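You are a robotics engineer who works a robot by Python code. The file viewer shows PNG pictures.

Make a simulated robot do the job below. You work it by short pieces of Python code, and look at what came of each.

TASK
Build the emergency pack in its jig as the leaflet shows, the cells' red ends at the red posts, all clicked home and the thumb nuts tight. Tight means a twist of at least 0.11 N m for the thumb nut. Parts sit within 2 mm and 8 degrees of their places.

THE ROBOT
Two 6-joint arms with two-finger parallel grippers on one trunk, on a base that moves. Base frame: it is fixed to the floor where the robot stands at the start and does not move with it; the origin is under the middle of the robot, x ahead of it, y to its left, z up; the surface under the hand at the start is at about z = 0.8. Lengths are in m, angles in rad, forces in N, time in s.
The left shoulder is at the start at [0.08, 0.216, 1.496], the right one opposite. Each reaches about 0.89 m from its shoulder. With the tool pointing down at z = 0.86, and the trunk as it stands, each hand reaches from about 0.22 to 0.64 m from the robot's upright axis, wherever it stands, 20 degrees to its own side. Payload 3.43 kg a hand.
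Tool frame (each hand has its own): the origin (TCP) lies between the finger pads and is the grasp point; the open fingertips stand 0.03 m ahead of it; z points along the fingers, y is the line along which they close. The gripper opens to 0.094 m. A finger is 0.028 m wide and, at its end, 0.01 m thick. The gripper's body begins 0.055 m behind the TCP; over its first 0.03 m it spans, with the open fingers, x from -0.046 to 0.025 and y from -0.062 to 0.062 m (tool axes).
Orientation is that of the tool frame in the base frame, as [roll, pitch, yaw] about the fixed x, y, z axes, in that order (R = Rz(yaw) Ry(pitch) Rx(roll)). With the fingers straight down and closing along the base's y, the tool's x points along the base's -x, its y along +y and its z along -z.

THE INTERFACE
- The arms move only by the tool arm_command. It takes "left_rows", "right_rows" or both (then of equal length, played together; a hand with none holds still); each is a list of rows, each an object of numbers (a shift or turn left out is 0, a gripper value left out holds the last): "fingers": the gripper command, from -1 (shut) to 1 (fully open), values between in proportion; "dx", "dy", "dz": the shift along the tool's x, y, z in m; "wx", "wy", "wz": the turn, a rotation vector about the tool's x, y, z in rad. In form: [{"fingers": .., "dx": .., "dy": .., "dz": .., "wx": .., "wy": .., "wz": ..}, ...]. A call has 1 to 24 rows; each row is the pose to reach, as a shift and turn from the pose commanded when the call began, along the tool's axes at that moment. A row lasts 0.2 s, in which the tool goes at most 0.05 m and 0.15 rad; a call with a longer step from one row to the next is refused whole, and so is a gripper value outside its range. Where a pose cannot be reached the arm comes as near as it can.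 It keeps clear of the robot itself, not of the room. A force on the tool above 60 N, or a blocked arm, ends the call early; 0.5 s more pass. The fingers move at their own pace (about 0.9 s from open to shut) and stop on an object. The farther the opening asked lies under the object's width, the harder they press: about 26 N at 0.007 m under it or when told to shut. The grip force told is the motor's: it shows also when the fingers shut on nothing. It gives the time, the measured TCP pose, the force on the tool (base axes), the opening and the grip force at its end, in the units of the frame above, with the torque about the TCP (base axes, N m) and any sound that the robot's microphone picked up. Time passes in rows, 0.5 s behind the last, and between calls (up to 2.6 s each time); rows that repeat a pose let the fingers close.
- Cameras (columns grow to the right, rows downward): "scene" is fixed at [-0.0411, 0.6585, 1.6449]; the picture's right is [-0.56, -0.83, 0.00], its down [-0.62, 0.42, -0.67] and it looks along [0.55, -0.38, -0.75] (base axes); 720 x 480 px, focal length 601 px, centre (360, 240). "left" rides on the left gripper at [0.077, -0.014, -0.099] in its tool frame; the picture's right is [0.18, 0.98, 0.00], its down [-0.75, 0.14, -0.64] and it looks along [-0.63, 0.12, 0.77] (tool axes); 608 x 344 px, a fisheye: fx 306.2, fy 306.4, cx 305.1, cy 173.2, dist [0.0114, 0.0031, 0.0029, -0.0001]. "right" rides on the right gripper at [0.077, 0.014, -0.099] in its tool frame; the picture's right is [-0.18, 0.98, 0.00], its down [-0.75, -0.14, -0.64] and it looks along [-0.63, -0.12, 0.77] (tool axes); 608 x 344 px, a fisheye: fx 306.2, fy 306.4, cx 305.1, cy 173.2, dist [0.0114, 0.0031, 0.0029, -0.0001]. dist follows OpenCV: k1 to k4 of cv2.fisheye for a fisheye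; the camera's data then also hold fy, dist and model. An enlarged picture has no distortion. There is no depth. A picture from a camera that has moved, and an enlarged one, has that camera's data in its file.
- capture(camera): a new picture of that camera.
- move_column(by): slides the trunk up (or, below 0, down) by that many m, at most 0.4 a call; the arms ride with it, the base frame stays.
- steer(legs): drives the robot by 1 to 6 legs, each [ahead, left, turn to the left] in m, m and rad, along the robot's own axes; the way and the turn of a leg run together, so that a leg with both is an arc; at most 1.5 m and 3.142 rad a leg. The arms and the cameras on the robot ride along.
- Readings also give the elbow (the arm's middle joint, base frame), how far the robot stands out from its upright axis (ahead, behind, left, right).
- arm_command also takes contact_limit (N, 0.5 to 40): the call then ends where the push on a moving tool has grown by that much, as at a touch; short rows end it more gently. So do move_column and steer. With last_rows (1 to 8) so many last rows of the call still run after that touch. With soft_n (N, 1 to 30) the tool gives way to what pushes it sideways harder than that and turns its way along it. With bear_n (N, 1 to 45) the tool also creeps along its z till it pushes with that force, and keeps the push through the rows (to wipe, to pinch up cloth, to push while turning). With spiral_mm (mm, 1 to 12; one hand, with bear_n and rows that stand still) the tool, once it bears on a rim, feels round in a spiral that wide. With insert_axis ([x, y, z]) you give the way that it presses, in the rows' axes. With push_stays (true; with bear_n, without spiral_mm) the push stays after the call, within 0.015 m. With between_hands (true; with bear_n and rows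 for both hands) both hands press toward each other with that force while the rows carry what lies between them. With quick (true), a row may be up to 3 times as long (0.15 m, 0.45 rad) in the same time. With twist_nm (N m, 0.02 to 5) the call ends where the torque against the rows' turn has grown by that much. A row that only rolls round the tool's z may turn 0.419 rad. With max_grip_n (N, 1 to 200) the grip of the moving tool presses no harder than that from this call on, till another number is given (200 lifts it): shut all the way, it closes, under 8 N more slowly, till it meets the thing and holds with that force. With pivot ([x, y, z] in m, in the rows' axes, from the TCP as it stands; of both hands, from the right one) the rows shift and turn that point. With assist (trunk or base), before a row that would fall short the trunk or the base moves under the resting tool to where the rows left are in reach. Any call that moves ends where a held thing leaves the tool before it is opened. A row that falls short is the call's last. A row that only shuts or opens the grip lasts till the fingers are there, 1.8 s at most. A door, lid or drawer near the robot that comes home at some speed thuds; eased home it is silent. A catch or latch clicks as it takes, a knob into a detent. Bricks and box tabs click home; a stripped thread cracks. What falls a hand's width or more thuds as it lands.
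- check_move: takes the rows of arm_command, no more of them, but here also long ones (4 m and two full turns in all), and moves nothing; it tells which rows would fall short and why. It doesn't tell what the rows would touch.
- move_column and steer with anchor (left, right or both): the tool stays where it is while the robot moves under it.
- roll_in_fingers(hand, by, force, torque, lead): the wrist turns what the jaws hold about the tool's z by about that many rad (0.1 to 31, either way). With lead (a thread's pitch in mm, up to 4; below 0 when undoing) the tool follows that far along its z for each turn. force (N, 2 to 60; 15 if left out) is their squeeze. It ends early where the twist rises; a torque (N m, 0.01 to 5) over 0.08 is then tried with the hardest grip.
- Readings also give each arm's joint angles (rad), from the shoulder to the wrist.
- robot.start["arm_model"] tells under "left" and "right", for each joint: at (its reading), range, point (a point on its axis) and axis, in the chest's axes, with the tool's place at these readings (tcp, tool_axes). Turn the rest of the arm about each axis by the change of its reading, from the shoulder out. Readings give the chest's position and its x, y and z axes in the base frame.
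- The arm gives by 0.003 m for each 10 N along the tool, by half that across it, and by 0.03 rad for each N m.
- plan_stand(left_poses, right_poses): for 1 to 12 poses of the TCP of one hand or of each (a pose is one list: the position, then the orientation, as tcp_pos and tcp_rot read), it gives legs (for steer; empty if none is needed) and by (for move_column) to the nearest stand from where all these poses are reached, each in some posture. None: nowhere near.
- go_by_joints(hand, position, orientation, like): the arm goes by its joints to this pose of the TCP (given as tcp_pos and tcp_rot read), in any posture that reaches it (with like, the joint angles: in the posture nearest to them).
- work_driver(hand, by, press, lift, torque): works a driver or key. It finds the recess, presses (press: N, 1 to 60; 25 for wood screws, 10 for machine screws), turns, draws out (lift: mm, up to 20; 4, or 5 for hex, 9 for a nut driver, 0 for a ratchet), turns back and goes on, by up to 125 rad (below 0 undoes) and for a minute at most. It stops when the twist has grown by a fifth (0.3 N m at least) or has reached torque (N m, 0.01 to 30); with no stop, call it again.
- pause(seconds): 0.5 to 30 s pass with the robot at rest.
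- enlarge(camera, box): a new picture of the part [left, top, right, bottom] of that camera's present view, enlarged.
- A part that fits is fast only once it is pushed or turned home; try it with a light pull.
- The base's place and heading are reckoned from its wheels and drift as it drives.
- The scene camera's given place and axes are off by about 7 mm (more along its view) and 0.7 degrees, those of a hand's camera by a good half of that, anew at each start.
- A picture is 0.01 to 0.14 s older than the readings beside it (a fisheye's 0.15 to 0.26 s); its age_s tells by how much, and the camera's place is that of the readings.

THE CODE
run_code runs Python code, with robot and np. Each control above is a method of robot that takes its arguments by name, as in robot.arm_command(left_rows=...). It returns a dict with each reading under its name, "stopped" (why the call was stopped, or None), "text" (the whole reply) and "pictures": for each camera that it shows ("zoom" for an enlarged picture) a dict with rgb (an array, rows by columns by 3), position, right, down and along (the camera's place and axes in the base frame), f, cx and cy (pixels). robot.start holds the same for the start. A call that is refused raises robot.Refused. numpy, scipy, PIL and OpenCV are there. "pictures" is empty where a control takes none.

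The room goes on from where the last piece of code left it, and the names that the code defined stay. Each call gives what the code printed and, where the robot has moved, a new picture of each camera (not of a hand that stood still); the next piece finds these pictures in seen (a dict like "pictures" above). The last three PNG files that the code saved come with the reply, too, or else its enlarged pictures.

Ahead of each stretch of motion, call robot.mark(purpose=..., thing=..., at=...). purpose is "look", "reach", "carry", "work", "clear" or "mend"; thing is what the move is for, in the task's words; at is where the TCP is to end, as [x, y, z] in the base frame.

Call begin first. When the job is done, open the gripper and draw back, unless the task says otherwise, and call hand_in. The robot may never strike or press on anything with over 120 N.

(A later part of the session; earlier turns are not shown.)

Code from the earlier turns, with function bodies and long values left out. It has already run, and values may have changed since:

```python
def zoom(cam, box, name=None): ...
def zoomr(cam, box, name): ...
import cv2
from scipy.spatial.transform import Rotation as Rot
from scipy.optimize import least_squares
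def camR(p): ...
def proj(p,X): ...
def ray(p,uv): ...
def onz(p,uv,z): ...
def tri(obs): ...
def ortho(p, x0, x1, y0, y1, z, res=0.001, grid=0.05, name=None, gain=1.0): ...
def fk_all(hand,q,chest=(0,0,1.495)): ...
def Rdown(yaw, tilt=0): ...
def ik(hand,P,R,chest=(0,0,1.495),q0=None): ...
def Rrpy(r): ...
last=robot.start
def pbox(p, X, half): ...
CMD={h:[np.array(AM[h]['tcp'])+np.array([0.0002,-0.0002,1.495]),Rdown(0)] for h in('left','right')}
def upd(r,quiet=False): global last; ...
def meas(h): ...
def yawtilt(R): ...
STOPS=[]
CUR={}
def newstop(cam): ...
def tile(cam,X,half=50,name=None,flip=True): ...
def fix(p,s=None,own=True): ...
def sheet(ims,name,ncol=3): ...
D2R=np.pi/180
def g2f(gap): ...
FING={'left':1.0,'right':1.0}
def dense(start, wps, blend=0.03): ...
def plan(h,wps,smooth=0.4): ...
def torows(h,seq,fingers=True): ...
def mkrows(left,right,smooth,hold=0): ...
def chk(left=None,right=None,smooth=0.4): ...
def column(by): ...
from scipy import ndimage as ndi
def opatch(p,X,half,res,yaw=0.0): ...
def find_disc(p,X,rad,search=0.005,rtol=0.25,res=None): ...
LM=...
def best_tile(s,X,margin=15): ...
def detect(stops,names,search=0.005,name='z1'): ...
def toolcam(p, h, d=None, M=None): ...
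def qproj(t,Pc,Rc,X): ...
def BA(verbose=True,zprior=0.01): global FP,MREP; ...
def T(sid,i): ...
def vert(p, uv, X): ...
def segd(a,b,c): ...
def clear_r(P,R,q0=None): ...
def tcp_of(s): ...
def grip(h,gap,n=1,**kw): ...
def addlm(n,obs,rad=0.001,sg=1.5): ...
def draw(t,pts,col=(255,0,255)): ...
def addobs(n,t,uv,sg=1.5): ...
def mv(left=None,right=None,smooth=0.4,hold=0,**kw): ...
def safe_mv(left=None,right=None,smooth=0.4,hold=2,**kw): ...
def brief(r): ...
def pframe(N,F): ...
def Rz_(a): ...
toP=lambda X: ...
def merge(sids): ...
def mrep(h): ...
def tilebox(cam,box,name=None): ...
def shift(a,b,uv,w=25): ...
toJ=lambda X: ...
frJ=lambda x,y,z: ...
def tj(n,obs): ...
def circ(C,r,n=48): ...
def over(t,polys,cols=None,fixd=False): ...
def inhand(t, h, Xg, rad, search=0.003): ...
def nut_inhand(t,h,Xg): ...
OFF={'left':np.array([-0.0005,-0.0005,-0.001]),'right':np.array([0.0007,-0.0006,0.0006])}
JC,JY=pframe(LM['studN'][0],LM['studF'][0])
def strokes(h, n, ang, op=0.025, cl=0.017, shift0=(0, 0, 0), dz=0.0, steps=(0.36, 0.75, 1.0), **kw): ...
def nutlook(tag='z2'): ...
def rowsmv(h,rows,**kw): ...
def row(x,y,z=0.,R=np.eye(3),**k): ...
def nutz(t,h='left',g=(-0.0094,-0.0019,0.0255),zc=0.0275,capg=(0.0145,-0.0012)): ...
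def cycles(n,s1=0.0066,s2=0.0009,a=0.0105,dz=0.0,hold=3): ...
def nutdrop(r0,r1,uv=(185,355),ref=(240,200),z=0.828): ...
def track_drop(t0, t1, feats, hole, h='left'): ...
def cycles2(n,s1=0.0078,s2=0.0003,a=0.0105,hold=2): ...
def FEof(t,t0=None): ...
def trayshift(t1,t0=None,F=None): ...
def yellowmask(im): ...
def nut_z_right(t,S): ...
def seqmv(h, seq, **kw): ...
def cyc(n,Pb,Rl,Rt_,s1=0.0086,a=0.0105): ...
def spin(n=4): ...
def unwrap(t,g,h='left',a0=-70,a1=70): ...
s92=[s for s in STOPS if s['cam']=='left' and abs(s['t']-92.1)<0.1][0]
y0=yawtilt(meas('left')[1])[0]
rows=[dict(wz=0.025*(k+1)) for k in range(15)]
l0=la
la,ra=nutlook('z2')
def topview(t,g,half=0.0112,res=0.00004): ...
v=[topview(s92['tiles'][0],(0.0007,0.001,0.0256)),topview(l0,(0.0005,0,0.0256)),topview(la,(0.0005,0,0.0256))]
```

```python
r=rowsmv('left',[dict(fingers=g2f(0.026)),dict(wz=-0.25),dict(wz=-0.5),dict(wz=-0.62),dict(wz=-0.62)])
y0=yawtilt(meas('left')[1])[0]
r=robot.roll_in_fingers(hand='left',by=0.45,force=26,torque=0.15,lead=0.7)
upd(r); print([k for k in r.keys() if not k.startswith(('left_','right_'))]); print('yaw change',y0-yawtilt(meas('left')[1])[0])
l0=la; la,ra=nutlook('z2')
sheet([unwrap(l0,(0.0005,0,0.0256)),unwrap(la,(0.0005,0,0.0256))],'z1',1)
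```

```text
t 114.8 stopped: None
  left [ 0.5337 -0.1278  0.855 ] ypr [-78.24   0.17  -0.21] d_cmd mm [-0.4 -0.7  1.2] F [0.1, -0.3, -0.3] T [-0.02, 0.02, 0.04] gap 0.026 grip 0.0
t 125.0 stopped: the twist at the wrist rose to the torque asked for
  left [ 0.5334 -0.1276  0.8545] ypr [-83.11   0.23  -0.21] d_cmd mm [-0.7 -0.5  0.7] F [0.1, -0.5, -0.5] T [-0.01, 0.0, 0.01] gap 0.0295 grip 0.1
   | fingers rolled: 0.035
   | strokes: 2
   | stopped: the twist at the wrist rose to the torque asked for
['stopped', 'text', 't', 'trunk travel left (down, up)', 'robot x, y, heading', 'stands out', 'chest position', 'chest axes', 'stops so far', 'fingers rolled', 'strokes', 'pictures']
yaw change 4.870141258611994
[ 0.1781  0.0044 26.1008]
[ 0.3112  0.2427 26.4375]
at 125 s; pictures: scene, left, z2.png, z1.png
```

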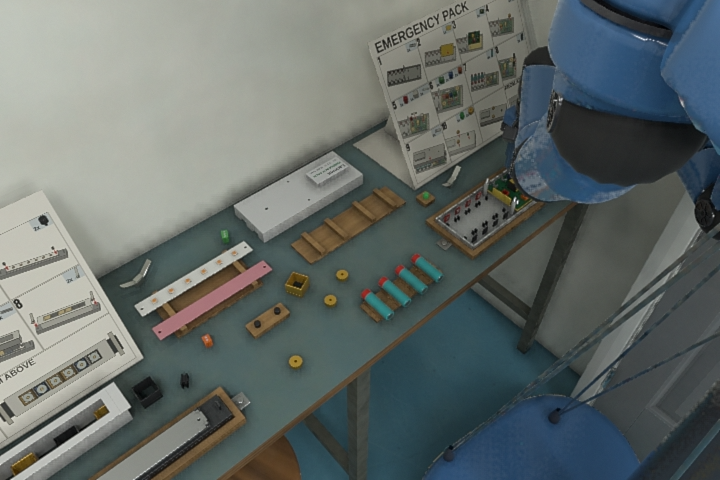

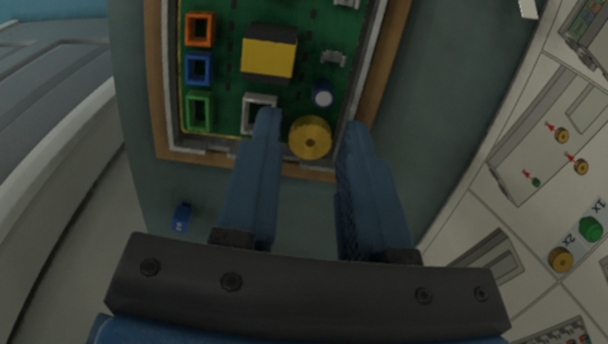

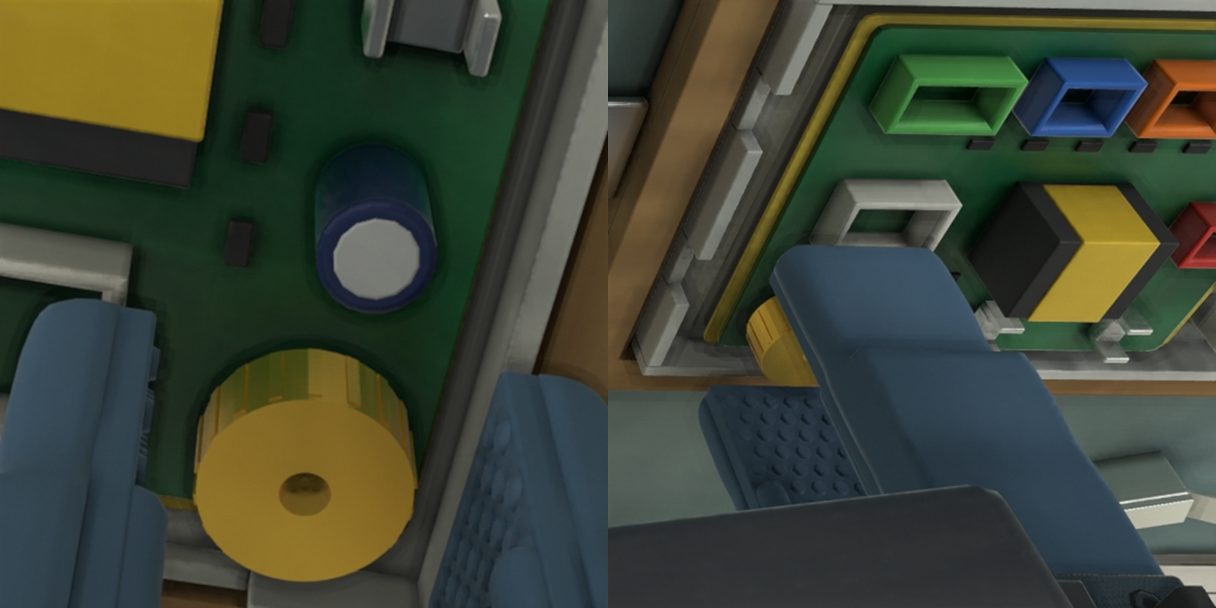

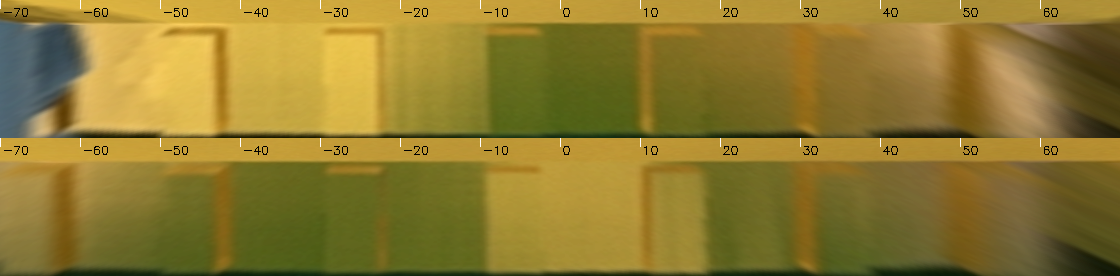

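```python
CMD['left']=[np.array(last['left_tcp_pos']),Rdown(yawtilt(meas('left')[1])[0]*D2R)]; FING['left']=g2f(0.0295)
OFF['left']=np.array([0,0,0.0])
YB=JY+(-90-2)*D2R; Rn=Rdown(YB); N=LM['nutB'][0].copy(); G=np.array([0.004,0,0.0258])
tg=N-Rn@G
robot.mark(purpose='clear',thing='thumb nut',at=[0.534,-0.127,0.897])
robot.mark(purpose='reach',thing='second thumb nut',at=list(np.round(tg,4)))
P0=CMD['left'][0]
r=safe_mv([dict(P=(P0[0],P0[1],0.897),v=0.12),dict(P=(tg[0],tg[1]-0.04,0.89),R=Rn,gap=0.036),dict(P=tg+[0,0,0.03],v=0.12),dict(P=tg+[0,0,0.014],v=0.06)])
sl=CUR['left']; la=tilebox('left',[255,55,375,175],'z2')
P,R=tcp_of(sl); print(P,R.T@(N-P)); X,r2,e2=nut_inhand(la,'left',R.T@(N-P)); print(X,r2,e2,inhand(la,'left',R.T@(N-P),0.0024))
ra=tilebox('right',[420,110,520,210]); rb=tilebox('right',[480,110,580,210]); sheet([ra['rgb'],rb['rgb']],'z3',2)
```

```text
t 129.7 stopped: None
  left [0.5153 0.3113 0.8529] ypr [-84.26   0.29  -0.49] d_cmd mm [2.  0.9 1.5] F [0.5, -0.3, -0.2] T [0.03, 0.01, -0.01] gap 0.0356 grip 0.0
[0.5142 0.3106 0.8533] [ 0.0037 -0.0006  0.0417]
[ 0.0031 -0.0002  0.0408] 0.01013529886556934 6.145512399334771e-05 (array([ 0.0026, -0.0001,  0.0417]), np.float64(0.002383440512897687), np.float64(1.5017250480792255e-05))
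at 130 s; pictures: scene, left, z2.png, z3.png
```

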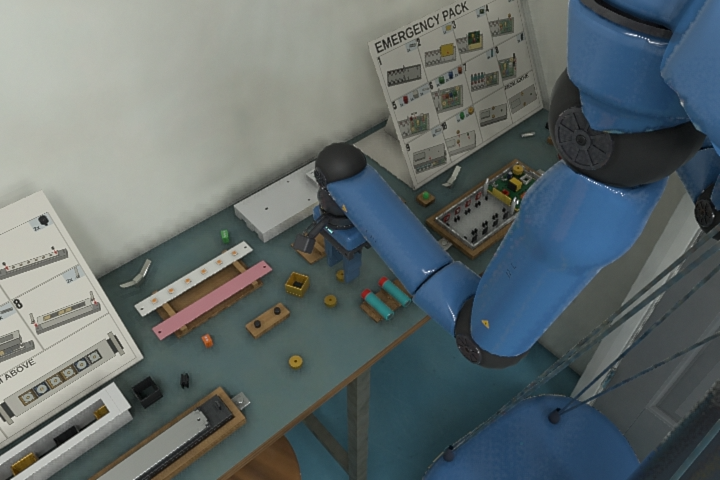

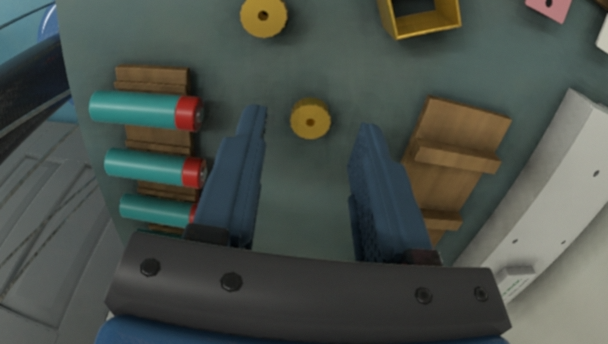

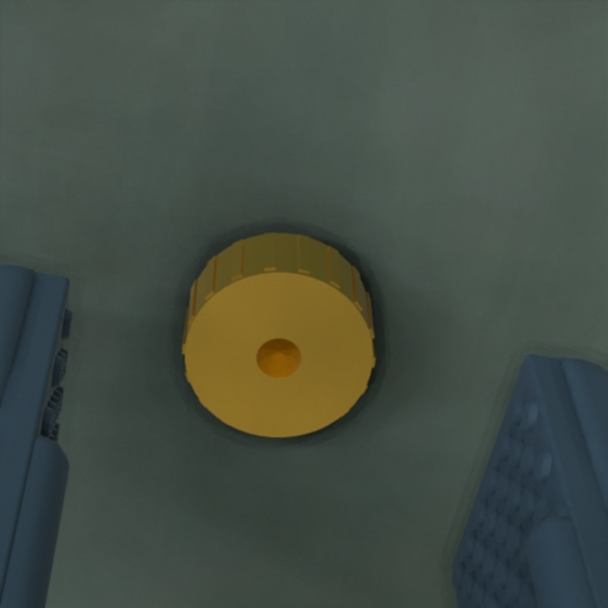

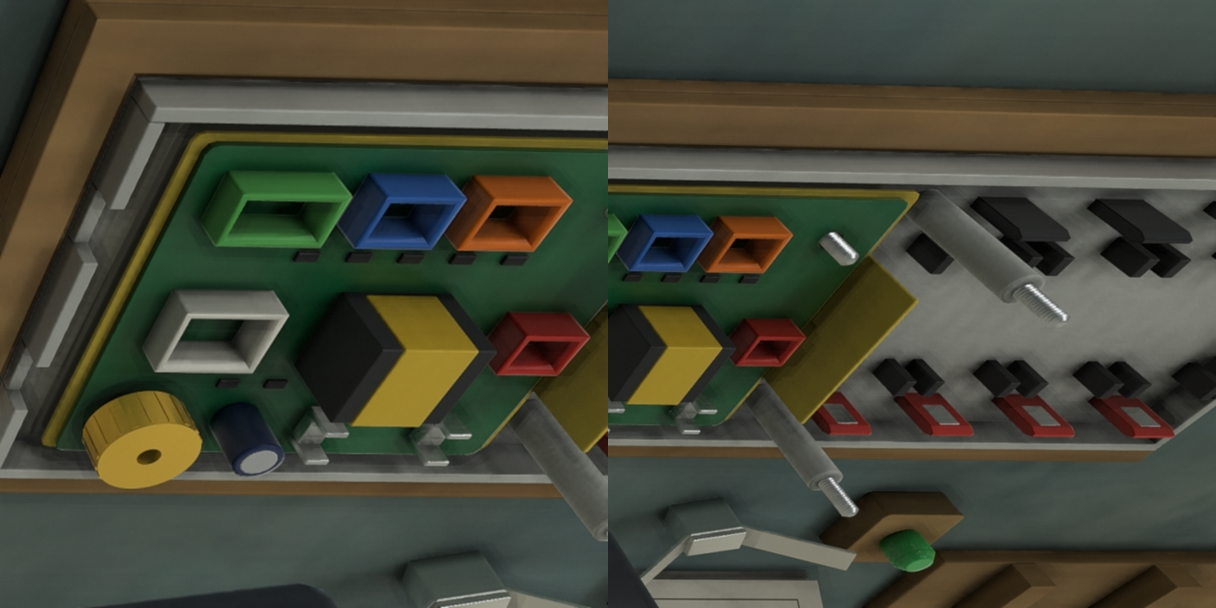

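```python
_plan=plan
def plan(h,wps,smooth=0.4):
    sq=_plan(h,wps,smooth); vals=[FING[h]]+[g2f(w['gap']) for w in wps if 'gap' in w]
    out=[];k=0
    for P,R,f in sq:
        # the finger command goes in one step, as soon as its leg begins
        while k+1<len(vals) and abs(f-vals[k])>0.15*abs(vals[k+1]-vals[k]) and abs(f-vals[k+1])<abs(vals[k]-vals[k+1])+1e-9: k+=1; break
        out.append((P,R,vals[k]))
    out[-1]=(out[-1][0],out[-1][1],vals[-1]); return out
X=np.array([0.0028,-0.00015,0.0413]); d=CMD['left'][1]@(X-G); P0=CMD['left'][0]
r=mv([dict(P=P0+[d[0],d[1],-0.004],v=0.03),dict(P=P0+d,v=0.04)],smooth=0.2,hold=1)
r=grip('left',0)
sl=newstop('left'); la=tilebox('left',[255,65,375,185]); NUT,r2,e2=nut_inhand(la,'left',G); print(NUT,r2,e2)
SN=LM['studN'][0]+trayshift(tilebox('right',[410,130,510,230]))[0]; print(SN)
tg=SN-Rn@(NUT+[0,0,0.012])+[-0.0015,0,-0.001]
robot.mark(purpose='carry',thing='second thumb nut',at=list(np.round(tg,4)))
P0=CMD['left'][0]
if r['left_finger_gap']>0.017:
    r=safe_mv([dict(P=(P0[0],P0[1]-0.01,0.90),v=0.15),dict(P=(tg[0],tg[1]+0.008,0.902)),dict(P=tg+[0,0,0.03],v=0.05),dict(P=tg+[0,0,0.018],v=0.04)])
    sl=CUR['left']
    la=tilebox('left',[255,45,365,155]); ra=tilebox('right',[480,110,580,210]); lb=tilebox('left',[200,0,440,160])
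    sheet([t['rgb'] for t in(la,ra,lb)],'z2',3)
```

```text
t 130.9 stopped: None
  left [0.5138 0.3085 0.8376] ypr [-84.26   0.29  -0.49] d_cmd mm [ 0.6 -0.7  1.7] F [-0.1, -0.5, -0.1] T [0.01, 0.0, 0.01] gap 0.0356 grip 0.0
t 131.9 stopped: None
  left [0.5132 0.3094 0.8375] ypr [-84.2    0.06  -0.26] d_cmd mm [-0.   0.2  1.6] F [-0.4, 0.8, 0.4] T [-0.01, 0.0, -0.03] gap 0.0191 grip 25.9
[0.0042 0.0001 0.0262] 0.010036887762029318 0.00011208564106564413
[ 0.4702 -0.0647  0.823 ]
t 135.8 stopped: None
  left [ 0.4721 -0.0702  0.8781] ypr [-84.2    0.06  -0.26] d_cmd mm [ 3.1 -1.3 -0.1] F [0.6, 0.8, -0.1] T [-0.01, -0.02, 0.0] gap 0.0191 grip 25.6
at 136 s; pictures: scene, left, z2.png
```

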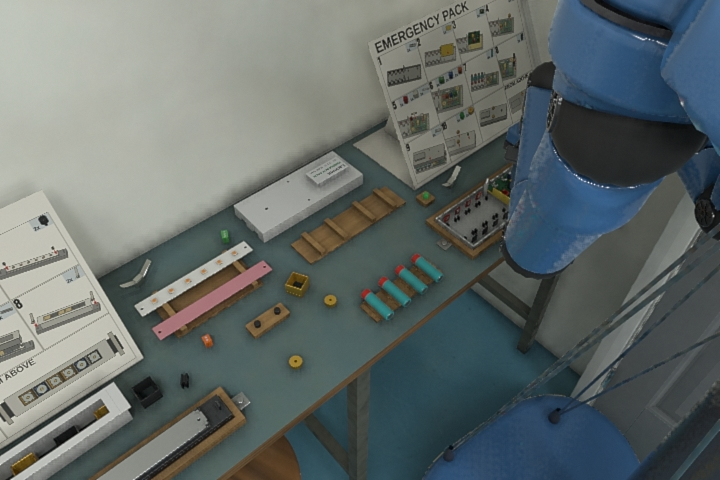

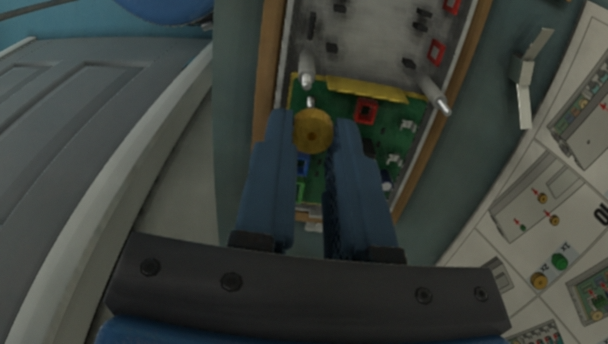

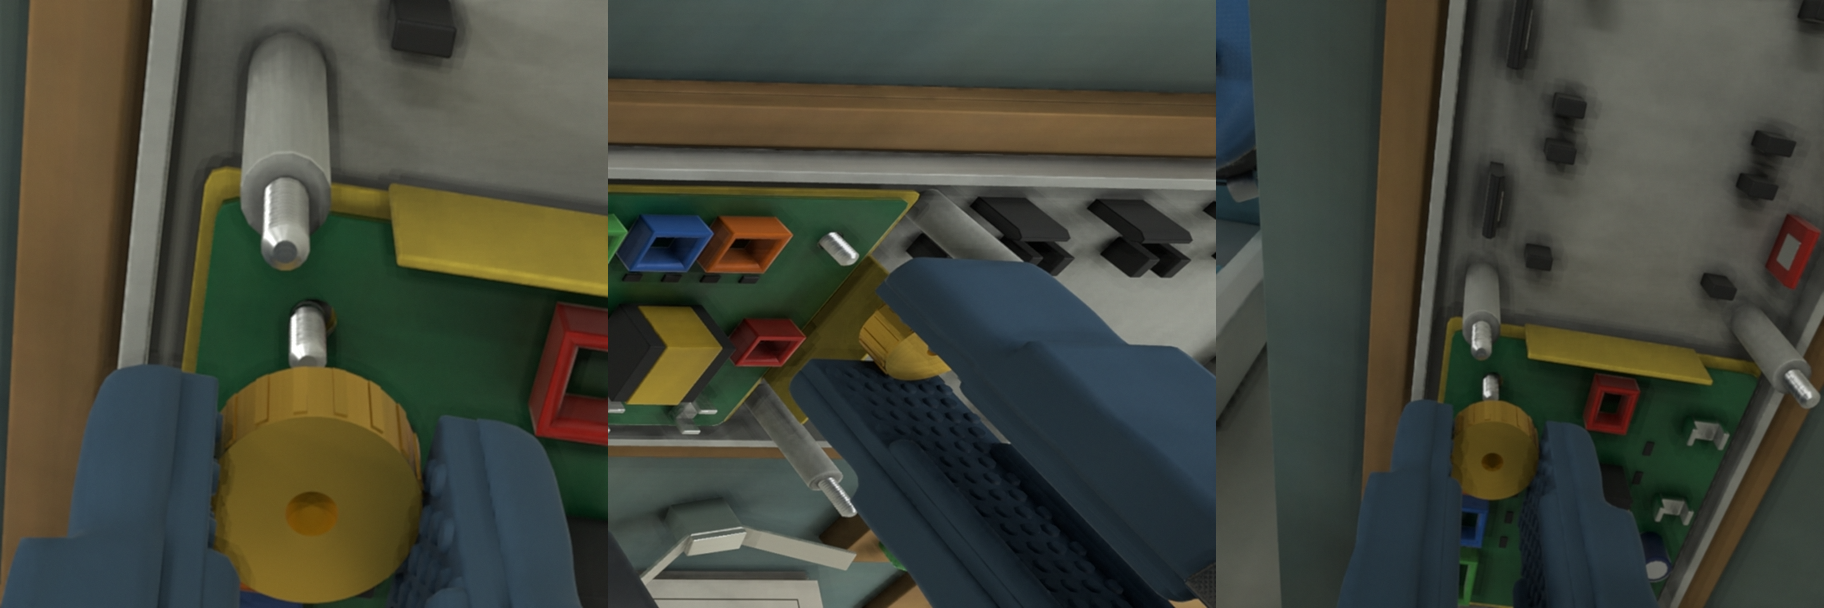

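```python
def pnp(obs,sp=(0.0012,0.0012,0.0007),sr=(0.001,0.001,0.004),quiet=False):
    # obs: (world point of the model, tile, uv[, sigma]); gives the TCP pose relative to the model
    s=STOPS[obs[0][1]['stop']]; h=s['cam']; c=fix(s['raw'],s,own=False); m=toolcam({},h)
    R0=camR(c)@camR(m).T; P0=c['position']-R0@m['position']
    def pose(x): return P0+x[:3],Rot.from_rotvec(x[3:]).as_matrix()@R0
    def res(x):
        P,R=pose(x); Pc=P+R@m['position']; Rc=R@camR(m)
        return np.r_[np.concatenate([(qproj(o[1],Pc,Rc,np.asarray(o[0]))-o[2])/(o[3] if len(o)>3 else 1.5) for o in obs]),x[:3]/sp,x[3:]/sr]
    q=least_squares(res,np.zeros(6),x_scale=1e-3,loss='soft_l1',f_scale=2)
    if not quiet: print('pnp shift',np.round(q.x*1000,2),'res',np.round(q.fun[:-6],1))
    return pose(q.x)
P,R=pnp([(LM['pilN'][0],la,(286,251)),(LM['studN'][0],la,(308,364)),(LM['pilF'][0],lb,(592,399),1.5)])
W=inhand(la,'left',NUT,0.0024)[0]; d=LM['studN'][0]-(P+R@W); print(P,W,d*1000)
P0=CMD['left'][0]+[d[0],d[1],0]; z0=P[2]-CMD['left'][0][2]; gapz=-d[2]-0.012
r=mv([dict(P=P0-[0,0,0.008],v=0.025),dict(P=P0-[0,0,gapz-0.002],v=0.025),dict(P=P0-[0,0,gapz+0.007],v=0.012)],smooth=0.2,hold=2,contact_limit=3)
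sl=newstop('left')
la=tilebox('left',[255,45,365,155]); ra=tilebox('right',[480,110,580,210]); lb=tilebox('left',[200,0,440,160])
sheet([t['rgb'] for t in(la,ra,lb)],'z2',3)
print('nut top z ~',CMD['left'][0][2]+z0-W[2], tcp_of(sl)[0])
```

```text
pnp shift [ 0.52  1.19  0.22  0.21 -0.14 -3.3 ] res [-0.2  0.   0.1 -0.7  0.4  1.6]
[ 0.4711 -0.0691  0.8782] [0.0042 0.0001 0.0262] [ -0.1106   0.0184 -28.9512]
t 138.1 stopped: stopped in row 9 (left hand): the force on the tool changed by as much as was asked; the commanded pose now lies on the row's line, as far along as the tool got
  left [ 0.4699 -0.0679  0.8557] ypr [-84.2    0.06  -0.26] d_cmd mm [1. 1. 0.] F [0.1, -0.2, -2.6] T [-0.03, -0.02, -0.01] gap 0.0191 grip 25.8
nut top z ~ 0.8294467613704085 [ 0.4693 -0.0692  0.8555]
at 138 s; pictures: scene, left, z2.png
```

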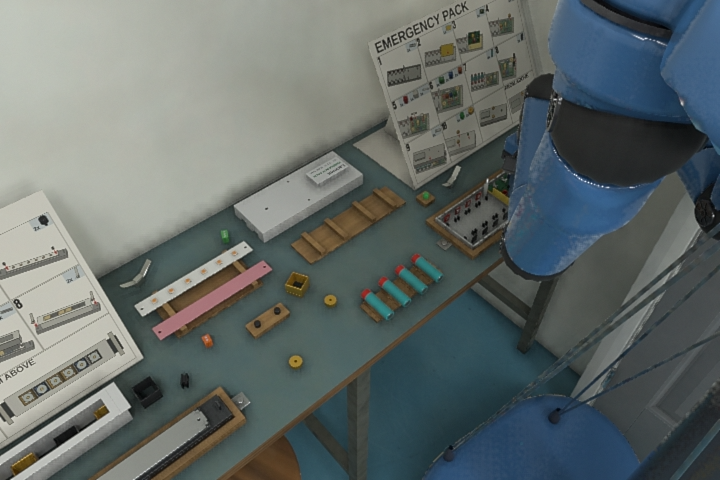

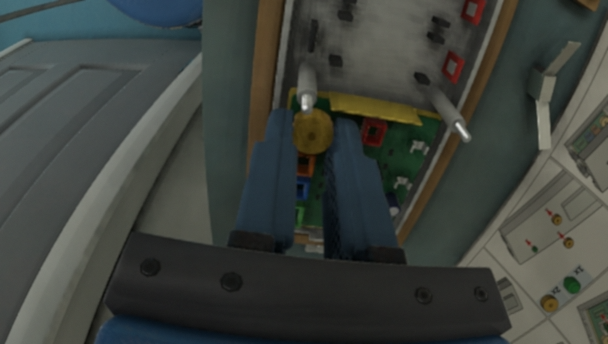

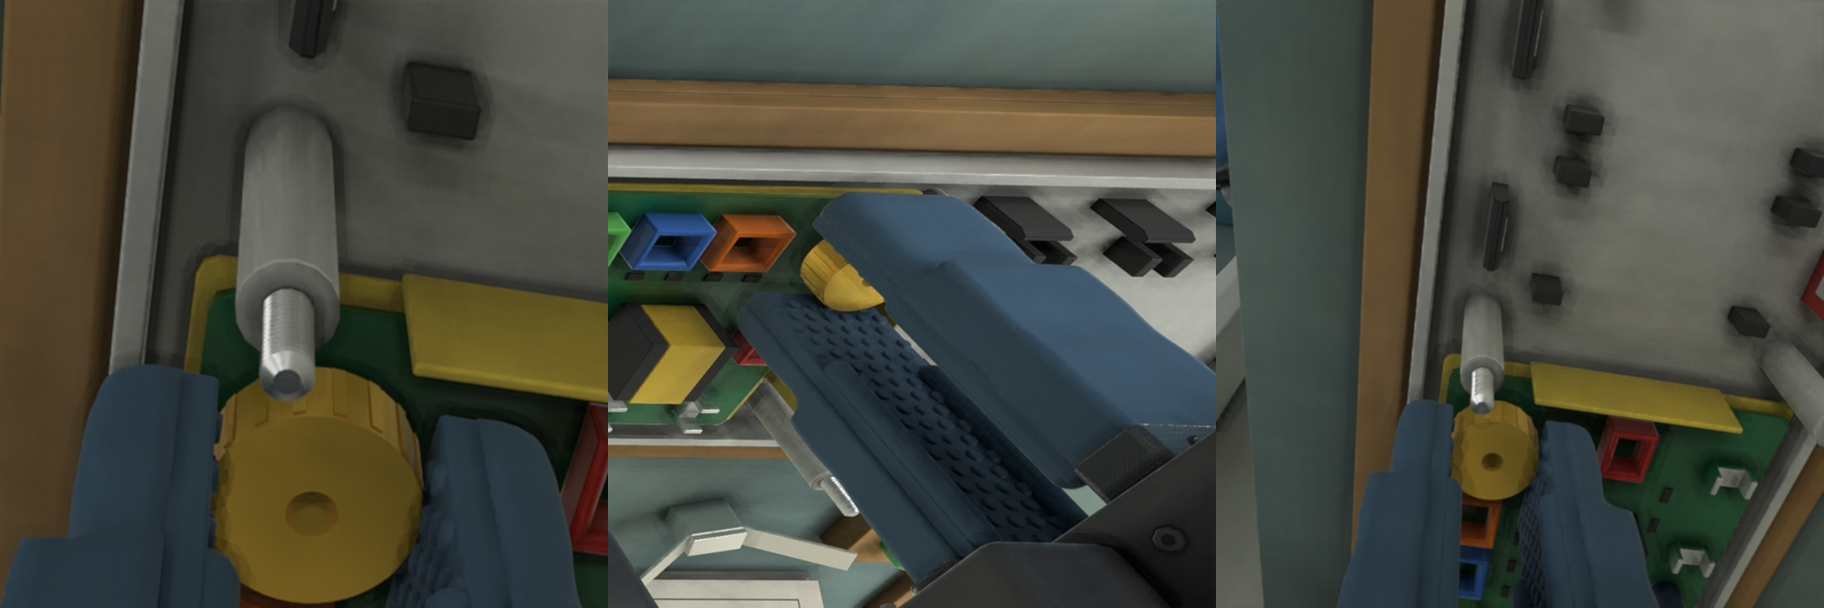

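```python
robot.mark(purpose='work',thing='second thumb nut',at=[0.470,-0.069,0.854])
PIV=np.array([W[0],W[1],0]); R0=CMD['left'][1].copy(); AX=CMD['left'][0]+R0@PIV+[0,0,-0.0012]
def at_ang(w,f=None,AX_=None,piv=None):
    R=R0@Rz_(w); return ((AX if AX_ is None else AX_)-R@(PIV if piv is None else piv),R,f)
fo,fc=g2f(0.0245),g2f(0.015)
A=0.52
sq=[at_ang(0,-1.0)]+[at_ang(A*k/4,-1.0) for k in(1,2,3,4)]+[at_ang(A,-1.0),at_ang(A,fo)]+[at_ang(A*k/4,fo) for k in(3,2,1,0)]+[at_ang(0,fo),at_ang(0,fc)]+[at_ang(A*k/4,fc) for k in(1,2,3,4)]+[at_ang(A,fc)]*2
r=seqmv('left',sq,twist_nm=0.12)
sl=newstop('left')
la=tilebox('left',[255,45,365,155]); ra=tilebox('right',[480,110,580,210]); lb=tilebox('left',[200,0,440,160])
sheet([t['rgb'] for t in(la,ra,lb)],'z2',3); print(nut_inhand(la,'left',NUT))
```

```text
t 143.0 stopped: None
  left [ 0.4689 -0.0683  0.8539] ypr [-114.11    0.11   -0.26] d_cmd mm [ 2.2  0.2 -0.6] F [0.3, -2.6, 1.2] T [-0.08, 0.0, -0.01] gap 0.0188 grip 14.8
   mean force, tool axes [-2.1   1.   -0.89]
(array([0.0033, 0.0003, 0.0271]), np.float64(0.009992799286871025), np.float64(0.00017504100454546597))
at 143 s; pictures: scene, left, z2.png
```

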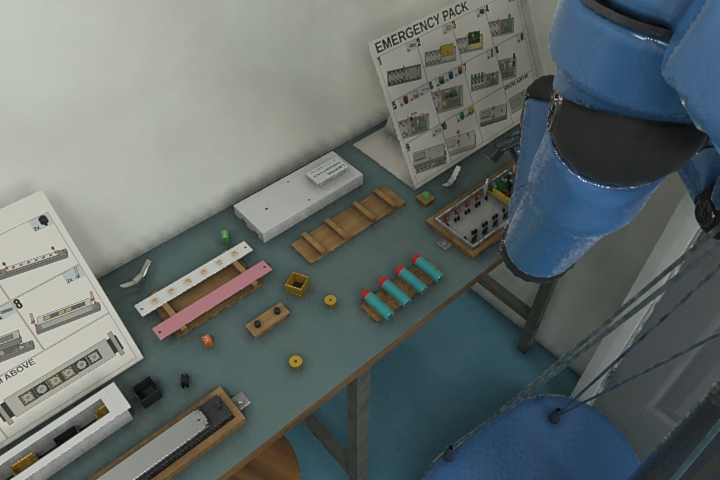

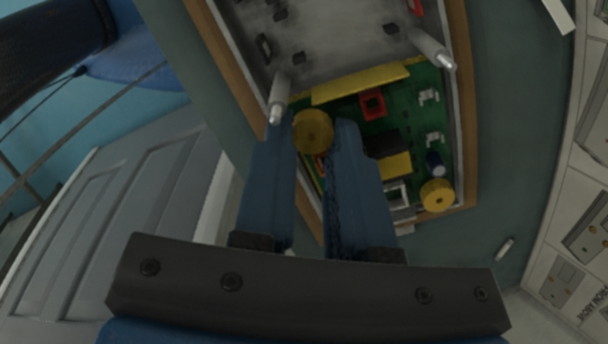

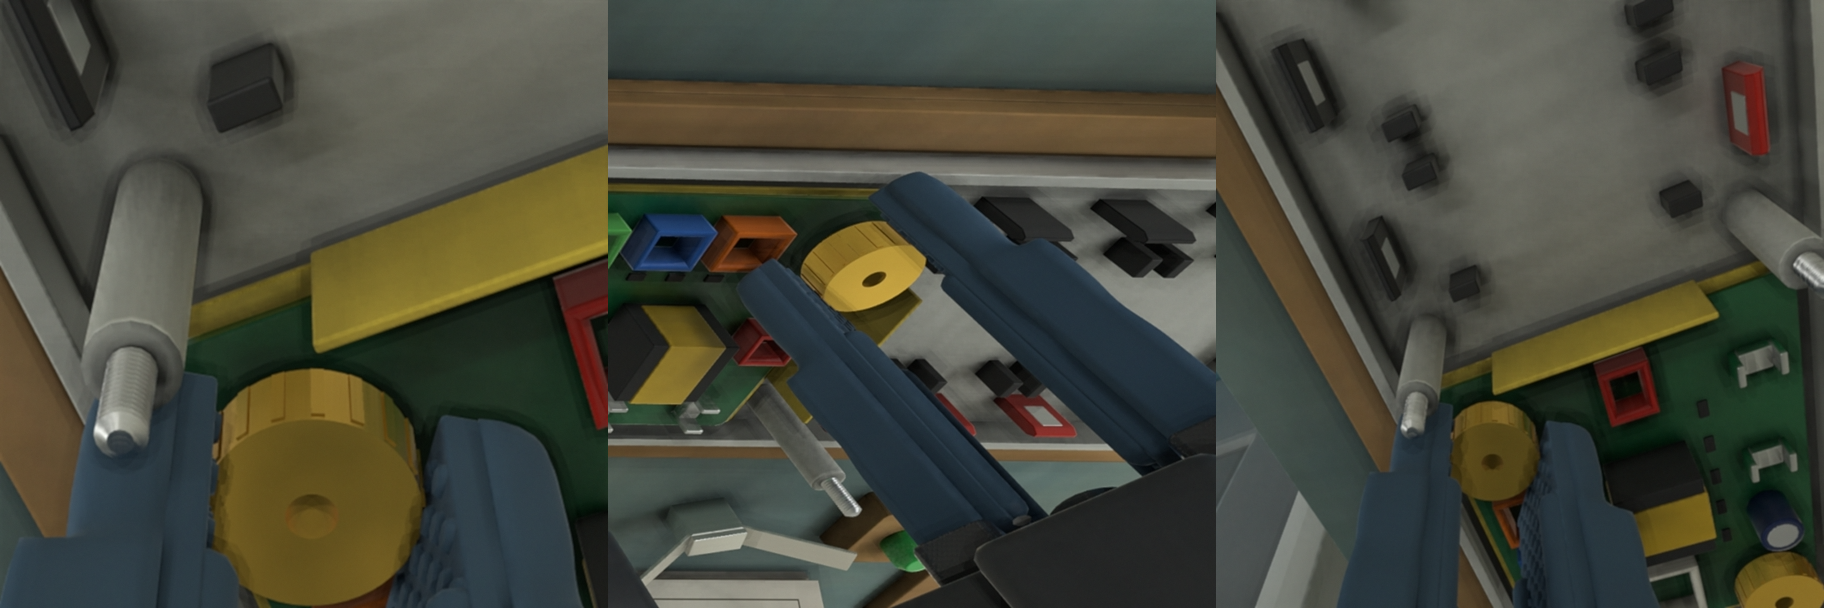

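```python
RB0=[t for t in CUR['right']['tiles'] if t['cx']==ra['cx'] and t['cy']==ra['cy']][-3]
SN0=onz(fix(RB0),(850-608,258),0.823); print(SN0)
F2=[((40,262),0.8221),((100,235),0.8221),((243,510),0.851),((500,432),0.826)]
def nutN_z(t):
    p=fix(t); d,sd=trayshift(t,RB0,F2[:2]); C=SN0+d
    f=ndi.gaussian_filter(t['rgb'].astype(float),(0.7,0.7,0)); Y=f[...,0]-f[...,2]; best=[]
    view=C[:2]-p['position'][:2]; a0=np.arctan2(view[1],view[0]); ang=a0+np.radians(np.arange(-70,-20,2))
    for z in np.arange(0.826,0.833,0.00005):
        v=[]
        for rr in(0.0098,0.0104):
            uv=proj(p,np.c_[C[0]+rr*np.cos(ang),C[1]+rr*np.sin(ang),0*ang+z]); v.append(ndi.map_coordinates(Y,[uv[:,1],uv[:,0]],order=1))
        best.append((np.mean(v[0]-v[1]),z))
    print('nut top z %.5f'%max(best)[1],'score %.0f'%max(best)[0],'tray',np.round(d[:2]*1000,2))
nutN_z(ra)
Rs=R0@Rz_(14*D2R); AXs=AX+[0.0003,-0.0004,-0.0016]; fs=g2f(0.022)
def pos(xn,y,f=None): return (AXs+Rs@np.array([-xn,y,0]),Rs,f)
def cycN(n,s=0.0037,a=-0.0003,b=0.0113):
    m=(a+b)/2
    return [pos(x,y) for k in range(n) for x,y in[(a,-s),(m,-s),(b,-s),(b,s),(m,s),(a,s)]]
Rm=R0@Rz_(22*D2R)
sq=[(CMD['left'][0],CMD['left'][1],fs),(AXs-Rm@PIV,Rm,fs),pos(0.002,0,fs)]+cycN(3); sq+=[sq[-1]]*2
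r=seqmv('left',sq)
sl=newstop('left')
la=tilebox('left',[255,45,365,155]); ra=tilebox('right',[480,110,580,210]); nutN_z(ra)
sheet([t['rgb'] for t in(la,ra)],'z2',2)
```

```text
[ 0.4701 -0.0651  0.823 ]
nut top z 0.83080 score 40 tray [-0.36  0.81]
t 147.9 stopped: None
  left [ 0.4715 -0.0656  0.8532] ypr [-98.18  -0.06  -0.15] d_cmd mm [-1.1 -0.2  0.3] F [-2.3, 0.2, -0.3] T [-0.04, 0.06, 0.0] gap 0.0224 grip 1.3
   mean force, tool axes [-0.84 -2.45 -0.3 ]
nut top z 0.83070 score 50 tray [ 0.62 -0.64]
at 148 s; pictures: scene, left, z2.png
```

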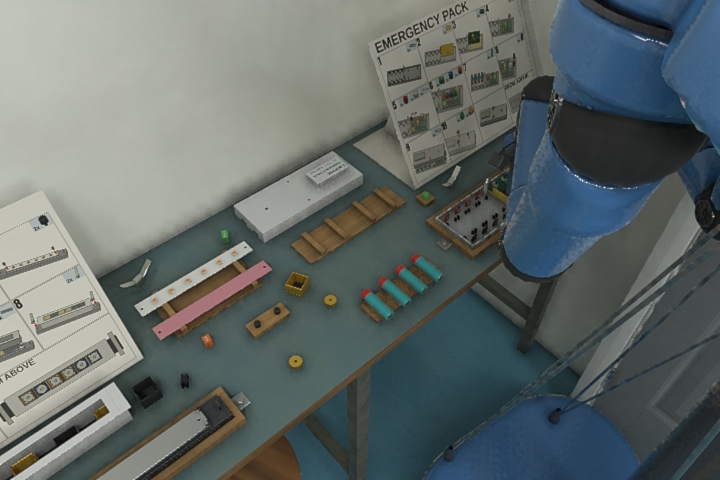

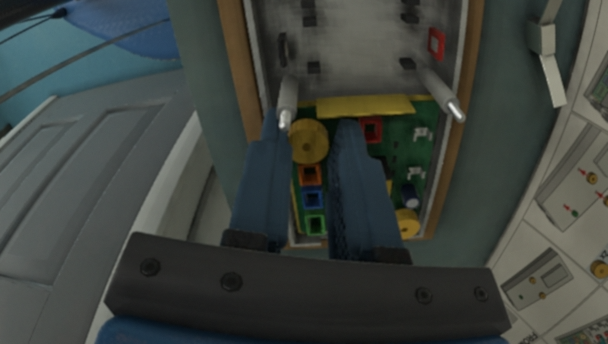

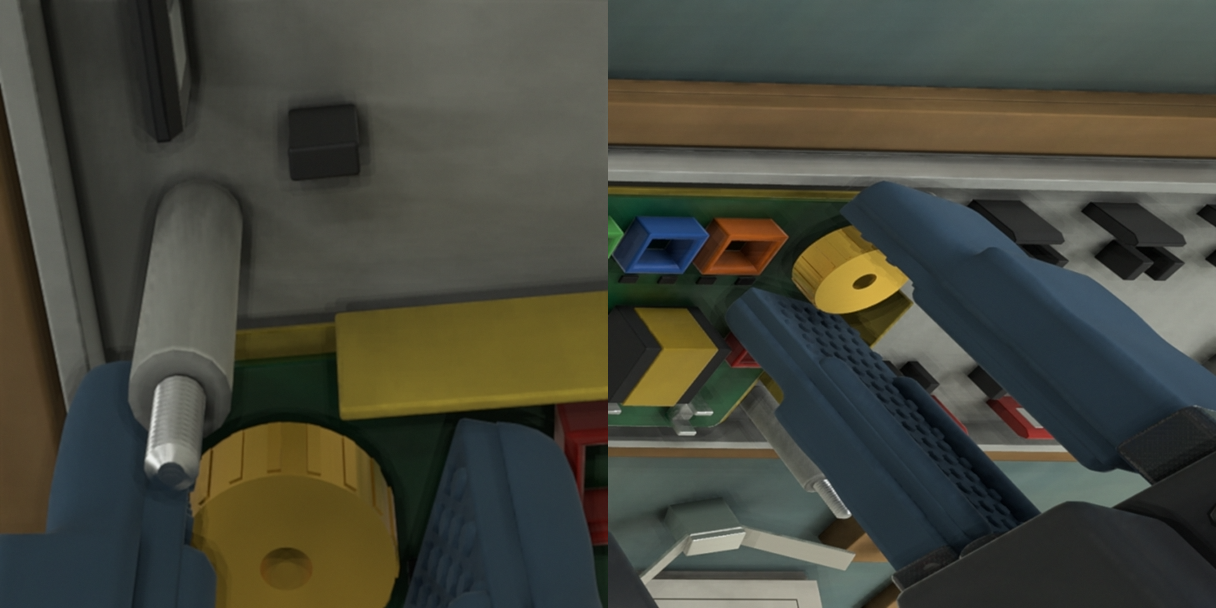

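```python
def cycN(n,s1=0.0052,s2=0.0048,a=0.0,b=0.0122):
    m=(a+b)/2
    return [pos(x,y) for k in range(n) for x,y in[(a,-s1),(a+0.002,-s1),(b,-s1),(b,s2),(b-0.002,s2),(a,s2)]]
sq=cycN(4); r=seqmv('left',sq)
sl=newstop('left')
la=tilebox('left',[255,45,365,155]); ra=tilebox('right',[480,110,580,210]); nutN_z(ra)
sheet([t['rgb'] for t in(la,ra)],'z2',2)
```

```text
t 153.2 stopped: None
  left [ 0.4723 -0.0657  0.853 ] ypr [-98.18  -0.11  -0.26] d_cmd mm [-1.3  0.1  0.1] F [-4.6, -1.3, -1.2] T [-0.04, 0.08, 0.0] gap 0.0232 grip 2.0
nut top z 0.83030 score 48 tray [ 0.87 -0.31]
at 153 s; pictures: scene, z2.png
```

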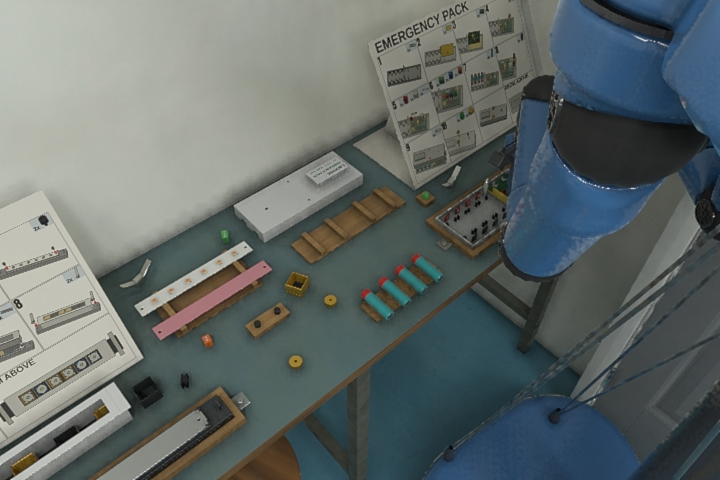

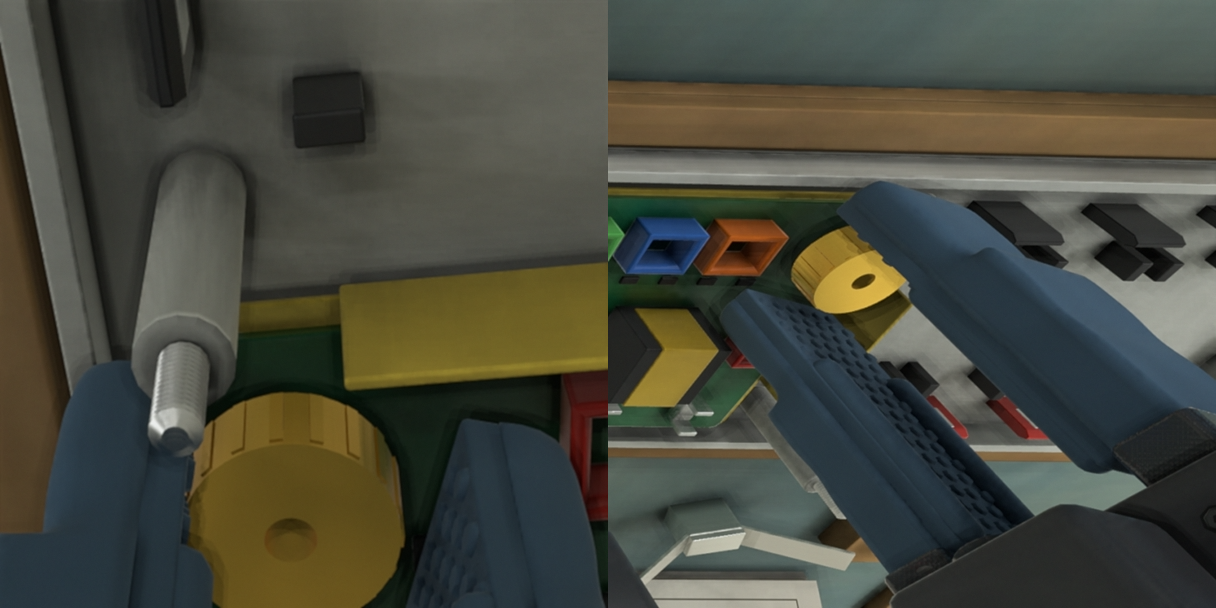

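```python
def nutN_z(t):
    p=fix(t); d,sd=trayshift(t,RB0,F2[:2]); C=SN0+d
    f=ndi.gaussian_filter(t['rgb'].astype(float),(0.7,0.7,0)); Y=f[...,0]-f[...,2]; best=[]
    view=C[:2]-p['position'][:2]; a0=np.arctan2(view[1],view[0]); ang=a0+np.radians(np.arange(-70,-20,2))
    for z in np.arange(0.826,0.833,0.00005):
        v=[]
        for rr in(0.0098,0.0104):
            uv=proj(p,np.c_[C[0]+rr*np.cos(ang),C[1]+rr*np.sin(ang),0*ang+z]); v.append(ndi.map_coordinates(Y,[uv[:,1],uv[:,0]],order=1))
        best.append((np.mean(v[0]-v[1]),z))
    print('nut top z %.5f'%max(best)[1],'score %.0f'%max(best)[0],'tray',np.round(d[:2]*1000,2)); return max(best)[1]
zp=0.8303
for k in range(4):
    r=seqmv('left',cycN(4,s1=0.0055,s2=0.0050,a=-0.0008,b=0.0127))
    ra=tilebox('right',[480,110,580,210]); z=nutN_z(ra)
    if r['stopped'] or zp-z<0.00012 or z<0.8282: break
    zp=z
sl=newstop('left'); la=tilebox('left',[255,45,365,155]); sheet([t['rgb'] for t in(la,ra)],'z2',2)
```

```text
t 158.5 stopped: None
  left [ 0.4725 -0.0652  0.8526] ypr [-98.3   -0.17  -0.44] d_cmd mm [-1.4 -0.1 -0.3] F [-3.9, -0.8, 0.9] T [-0.04, 0.1, -0.03] gap 0.0226 grip 1.9
nut top z 0.83000 score 43 tray [ 0.7  -0.48]
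t 163.7 stopped: None
  left [ 0.4725 -0.0653  0.8527] ypr [-98.47  -0.17  -0.32] d_cmd mm [-1.4 -0.2 -0.2] F [-4.4, -0.7, 1.1] T [-0.05, 0.13, -0.01] gap 0.0225 grip 1.8
nut top z 0.82960 score 42 tray [ 0.93 -0.66]
t 168.8 stopped: None
  left [ 0.4728 -0.0649  0.8537] ypr [-98.41  -0.34  -0.38] d_cmd mm [-1.1  0.2  0.8] F [-5.4, -1.1, 0.7] T [-0.03, 0.14, 0.01] gap 0.0225 grip 1.5
nut top z 0.82915 score 40 tray [ 0.94 -0.05]
t 174.0 stopped: None
  left [ 0.4727 -0.065   0.8536] ypr [-98.41  -0.34  -0.38] d_cmd mm [-1.2  0.1  0.7] F [-4.9, -1.3, 0.2] T [-0.03, 0.19, -0.04] gap 0.0225 grip 1.1
nut top z 0.82885 score 39 tray [ 0.84 -0.24]
at 174 s; pictures: scene, z2.png
```

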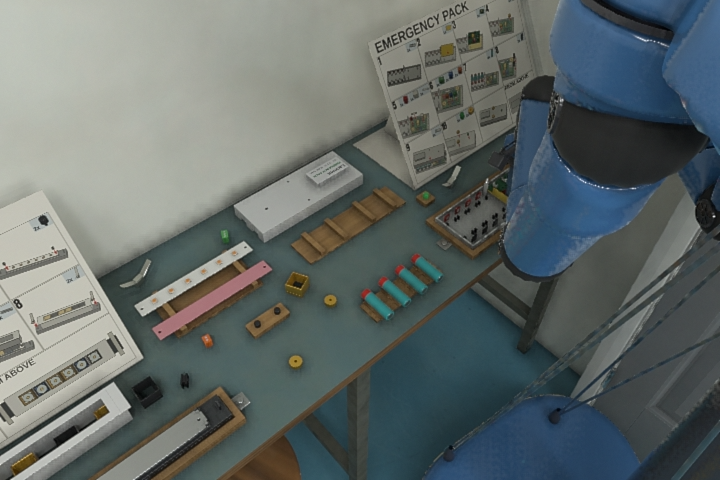

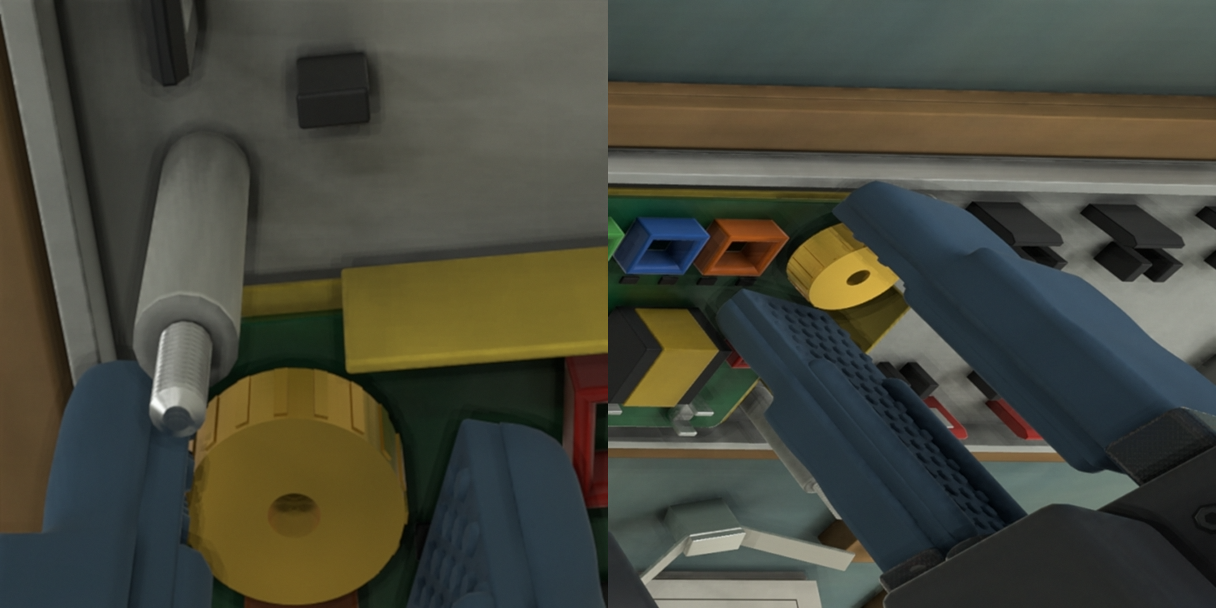

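```python
zp=0.82885
for k in range(3):
    r=seqmv('left',cycN(4,s1=0.0055,s2=0.0050,a=-0.0008,b=0.0127))
    ra=tilebox('right',[480,110,580,210]); z=nutN_z(ra)
    if r['stopped'] or zp-z<0.00022: break
    zp=z
sl=newstop('left'); la=tilebox('left',[255,45,365,155]); sheet([t['rgb'] for t in(la,ra)],'z2',2)
```

```text
t 179.3 stopped: None
  left [ 0.4726 -0.0657  0.8524] ypr [-98.3   -0.17  -0.32] d_cmd mm [-1.3 -0.6 -0.5] F [-4.3, -1.4, 0.9] T [-0.03, 0.11, -0.01] gap 0.0226 grip 2.2
nut top z 0.82875 score 39 tray [ 0.39 -0.44]
at 179 s; pictures: scene, z2.png
```

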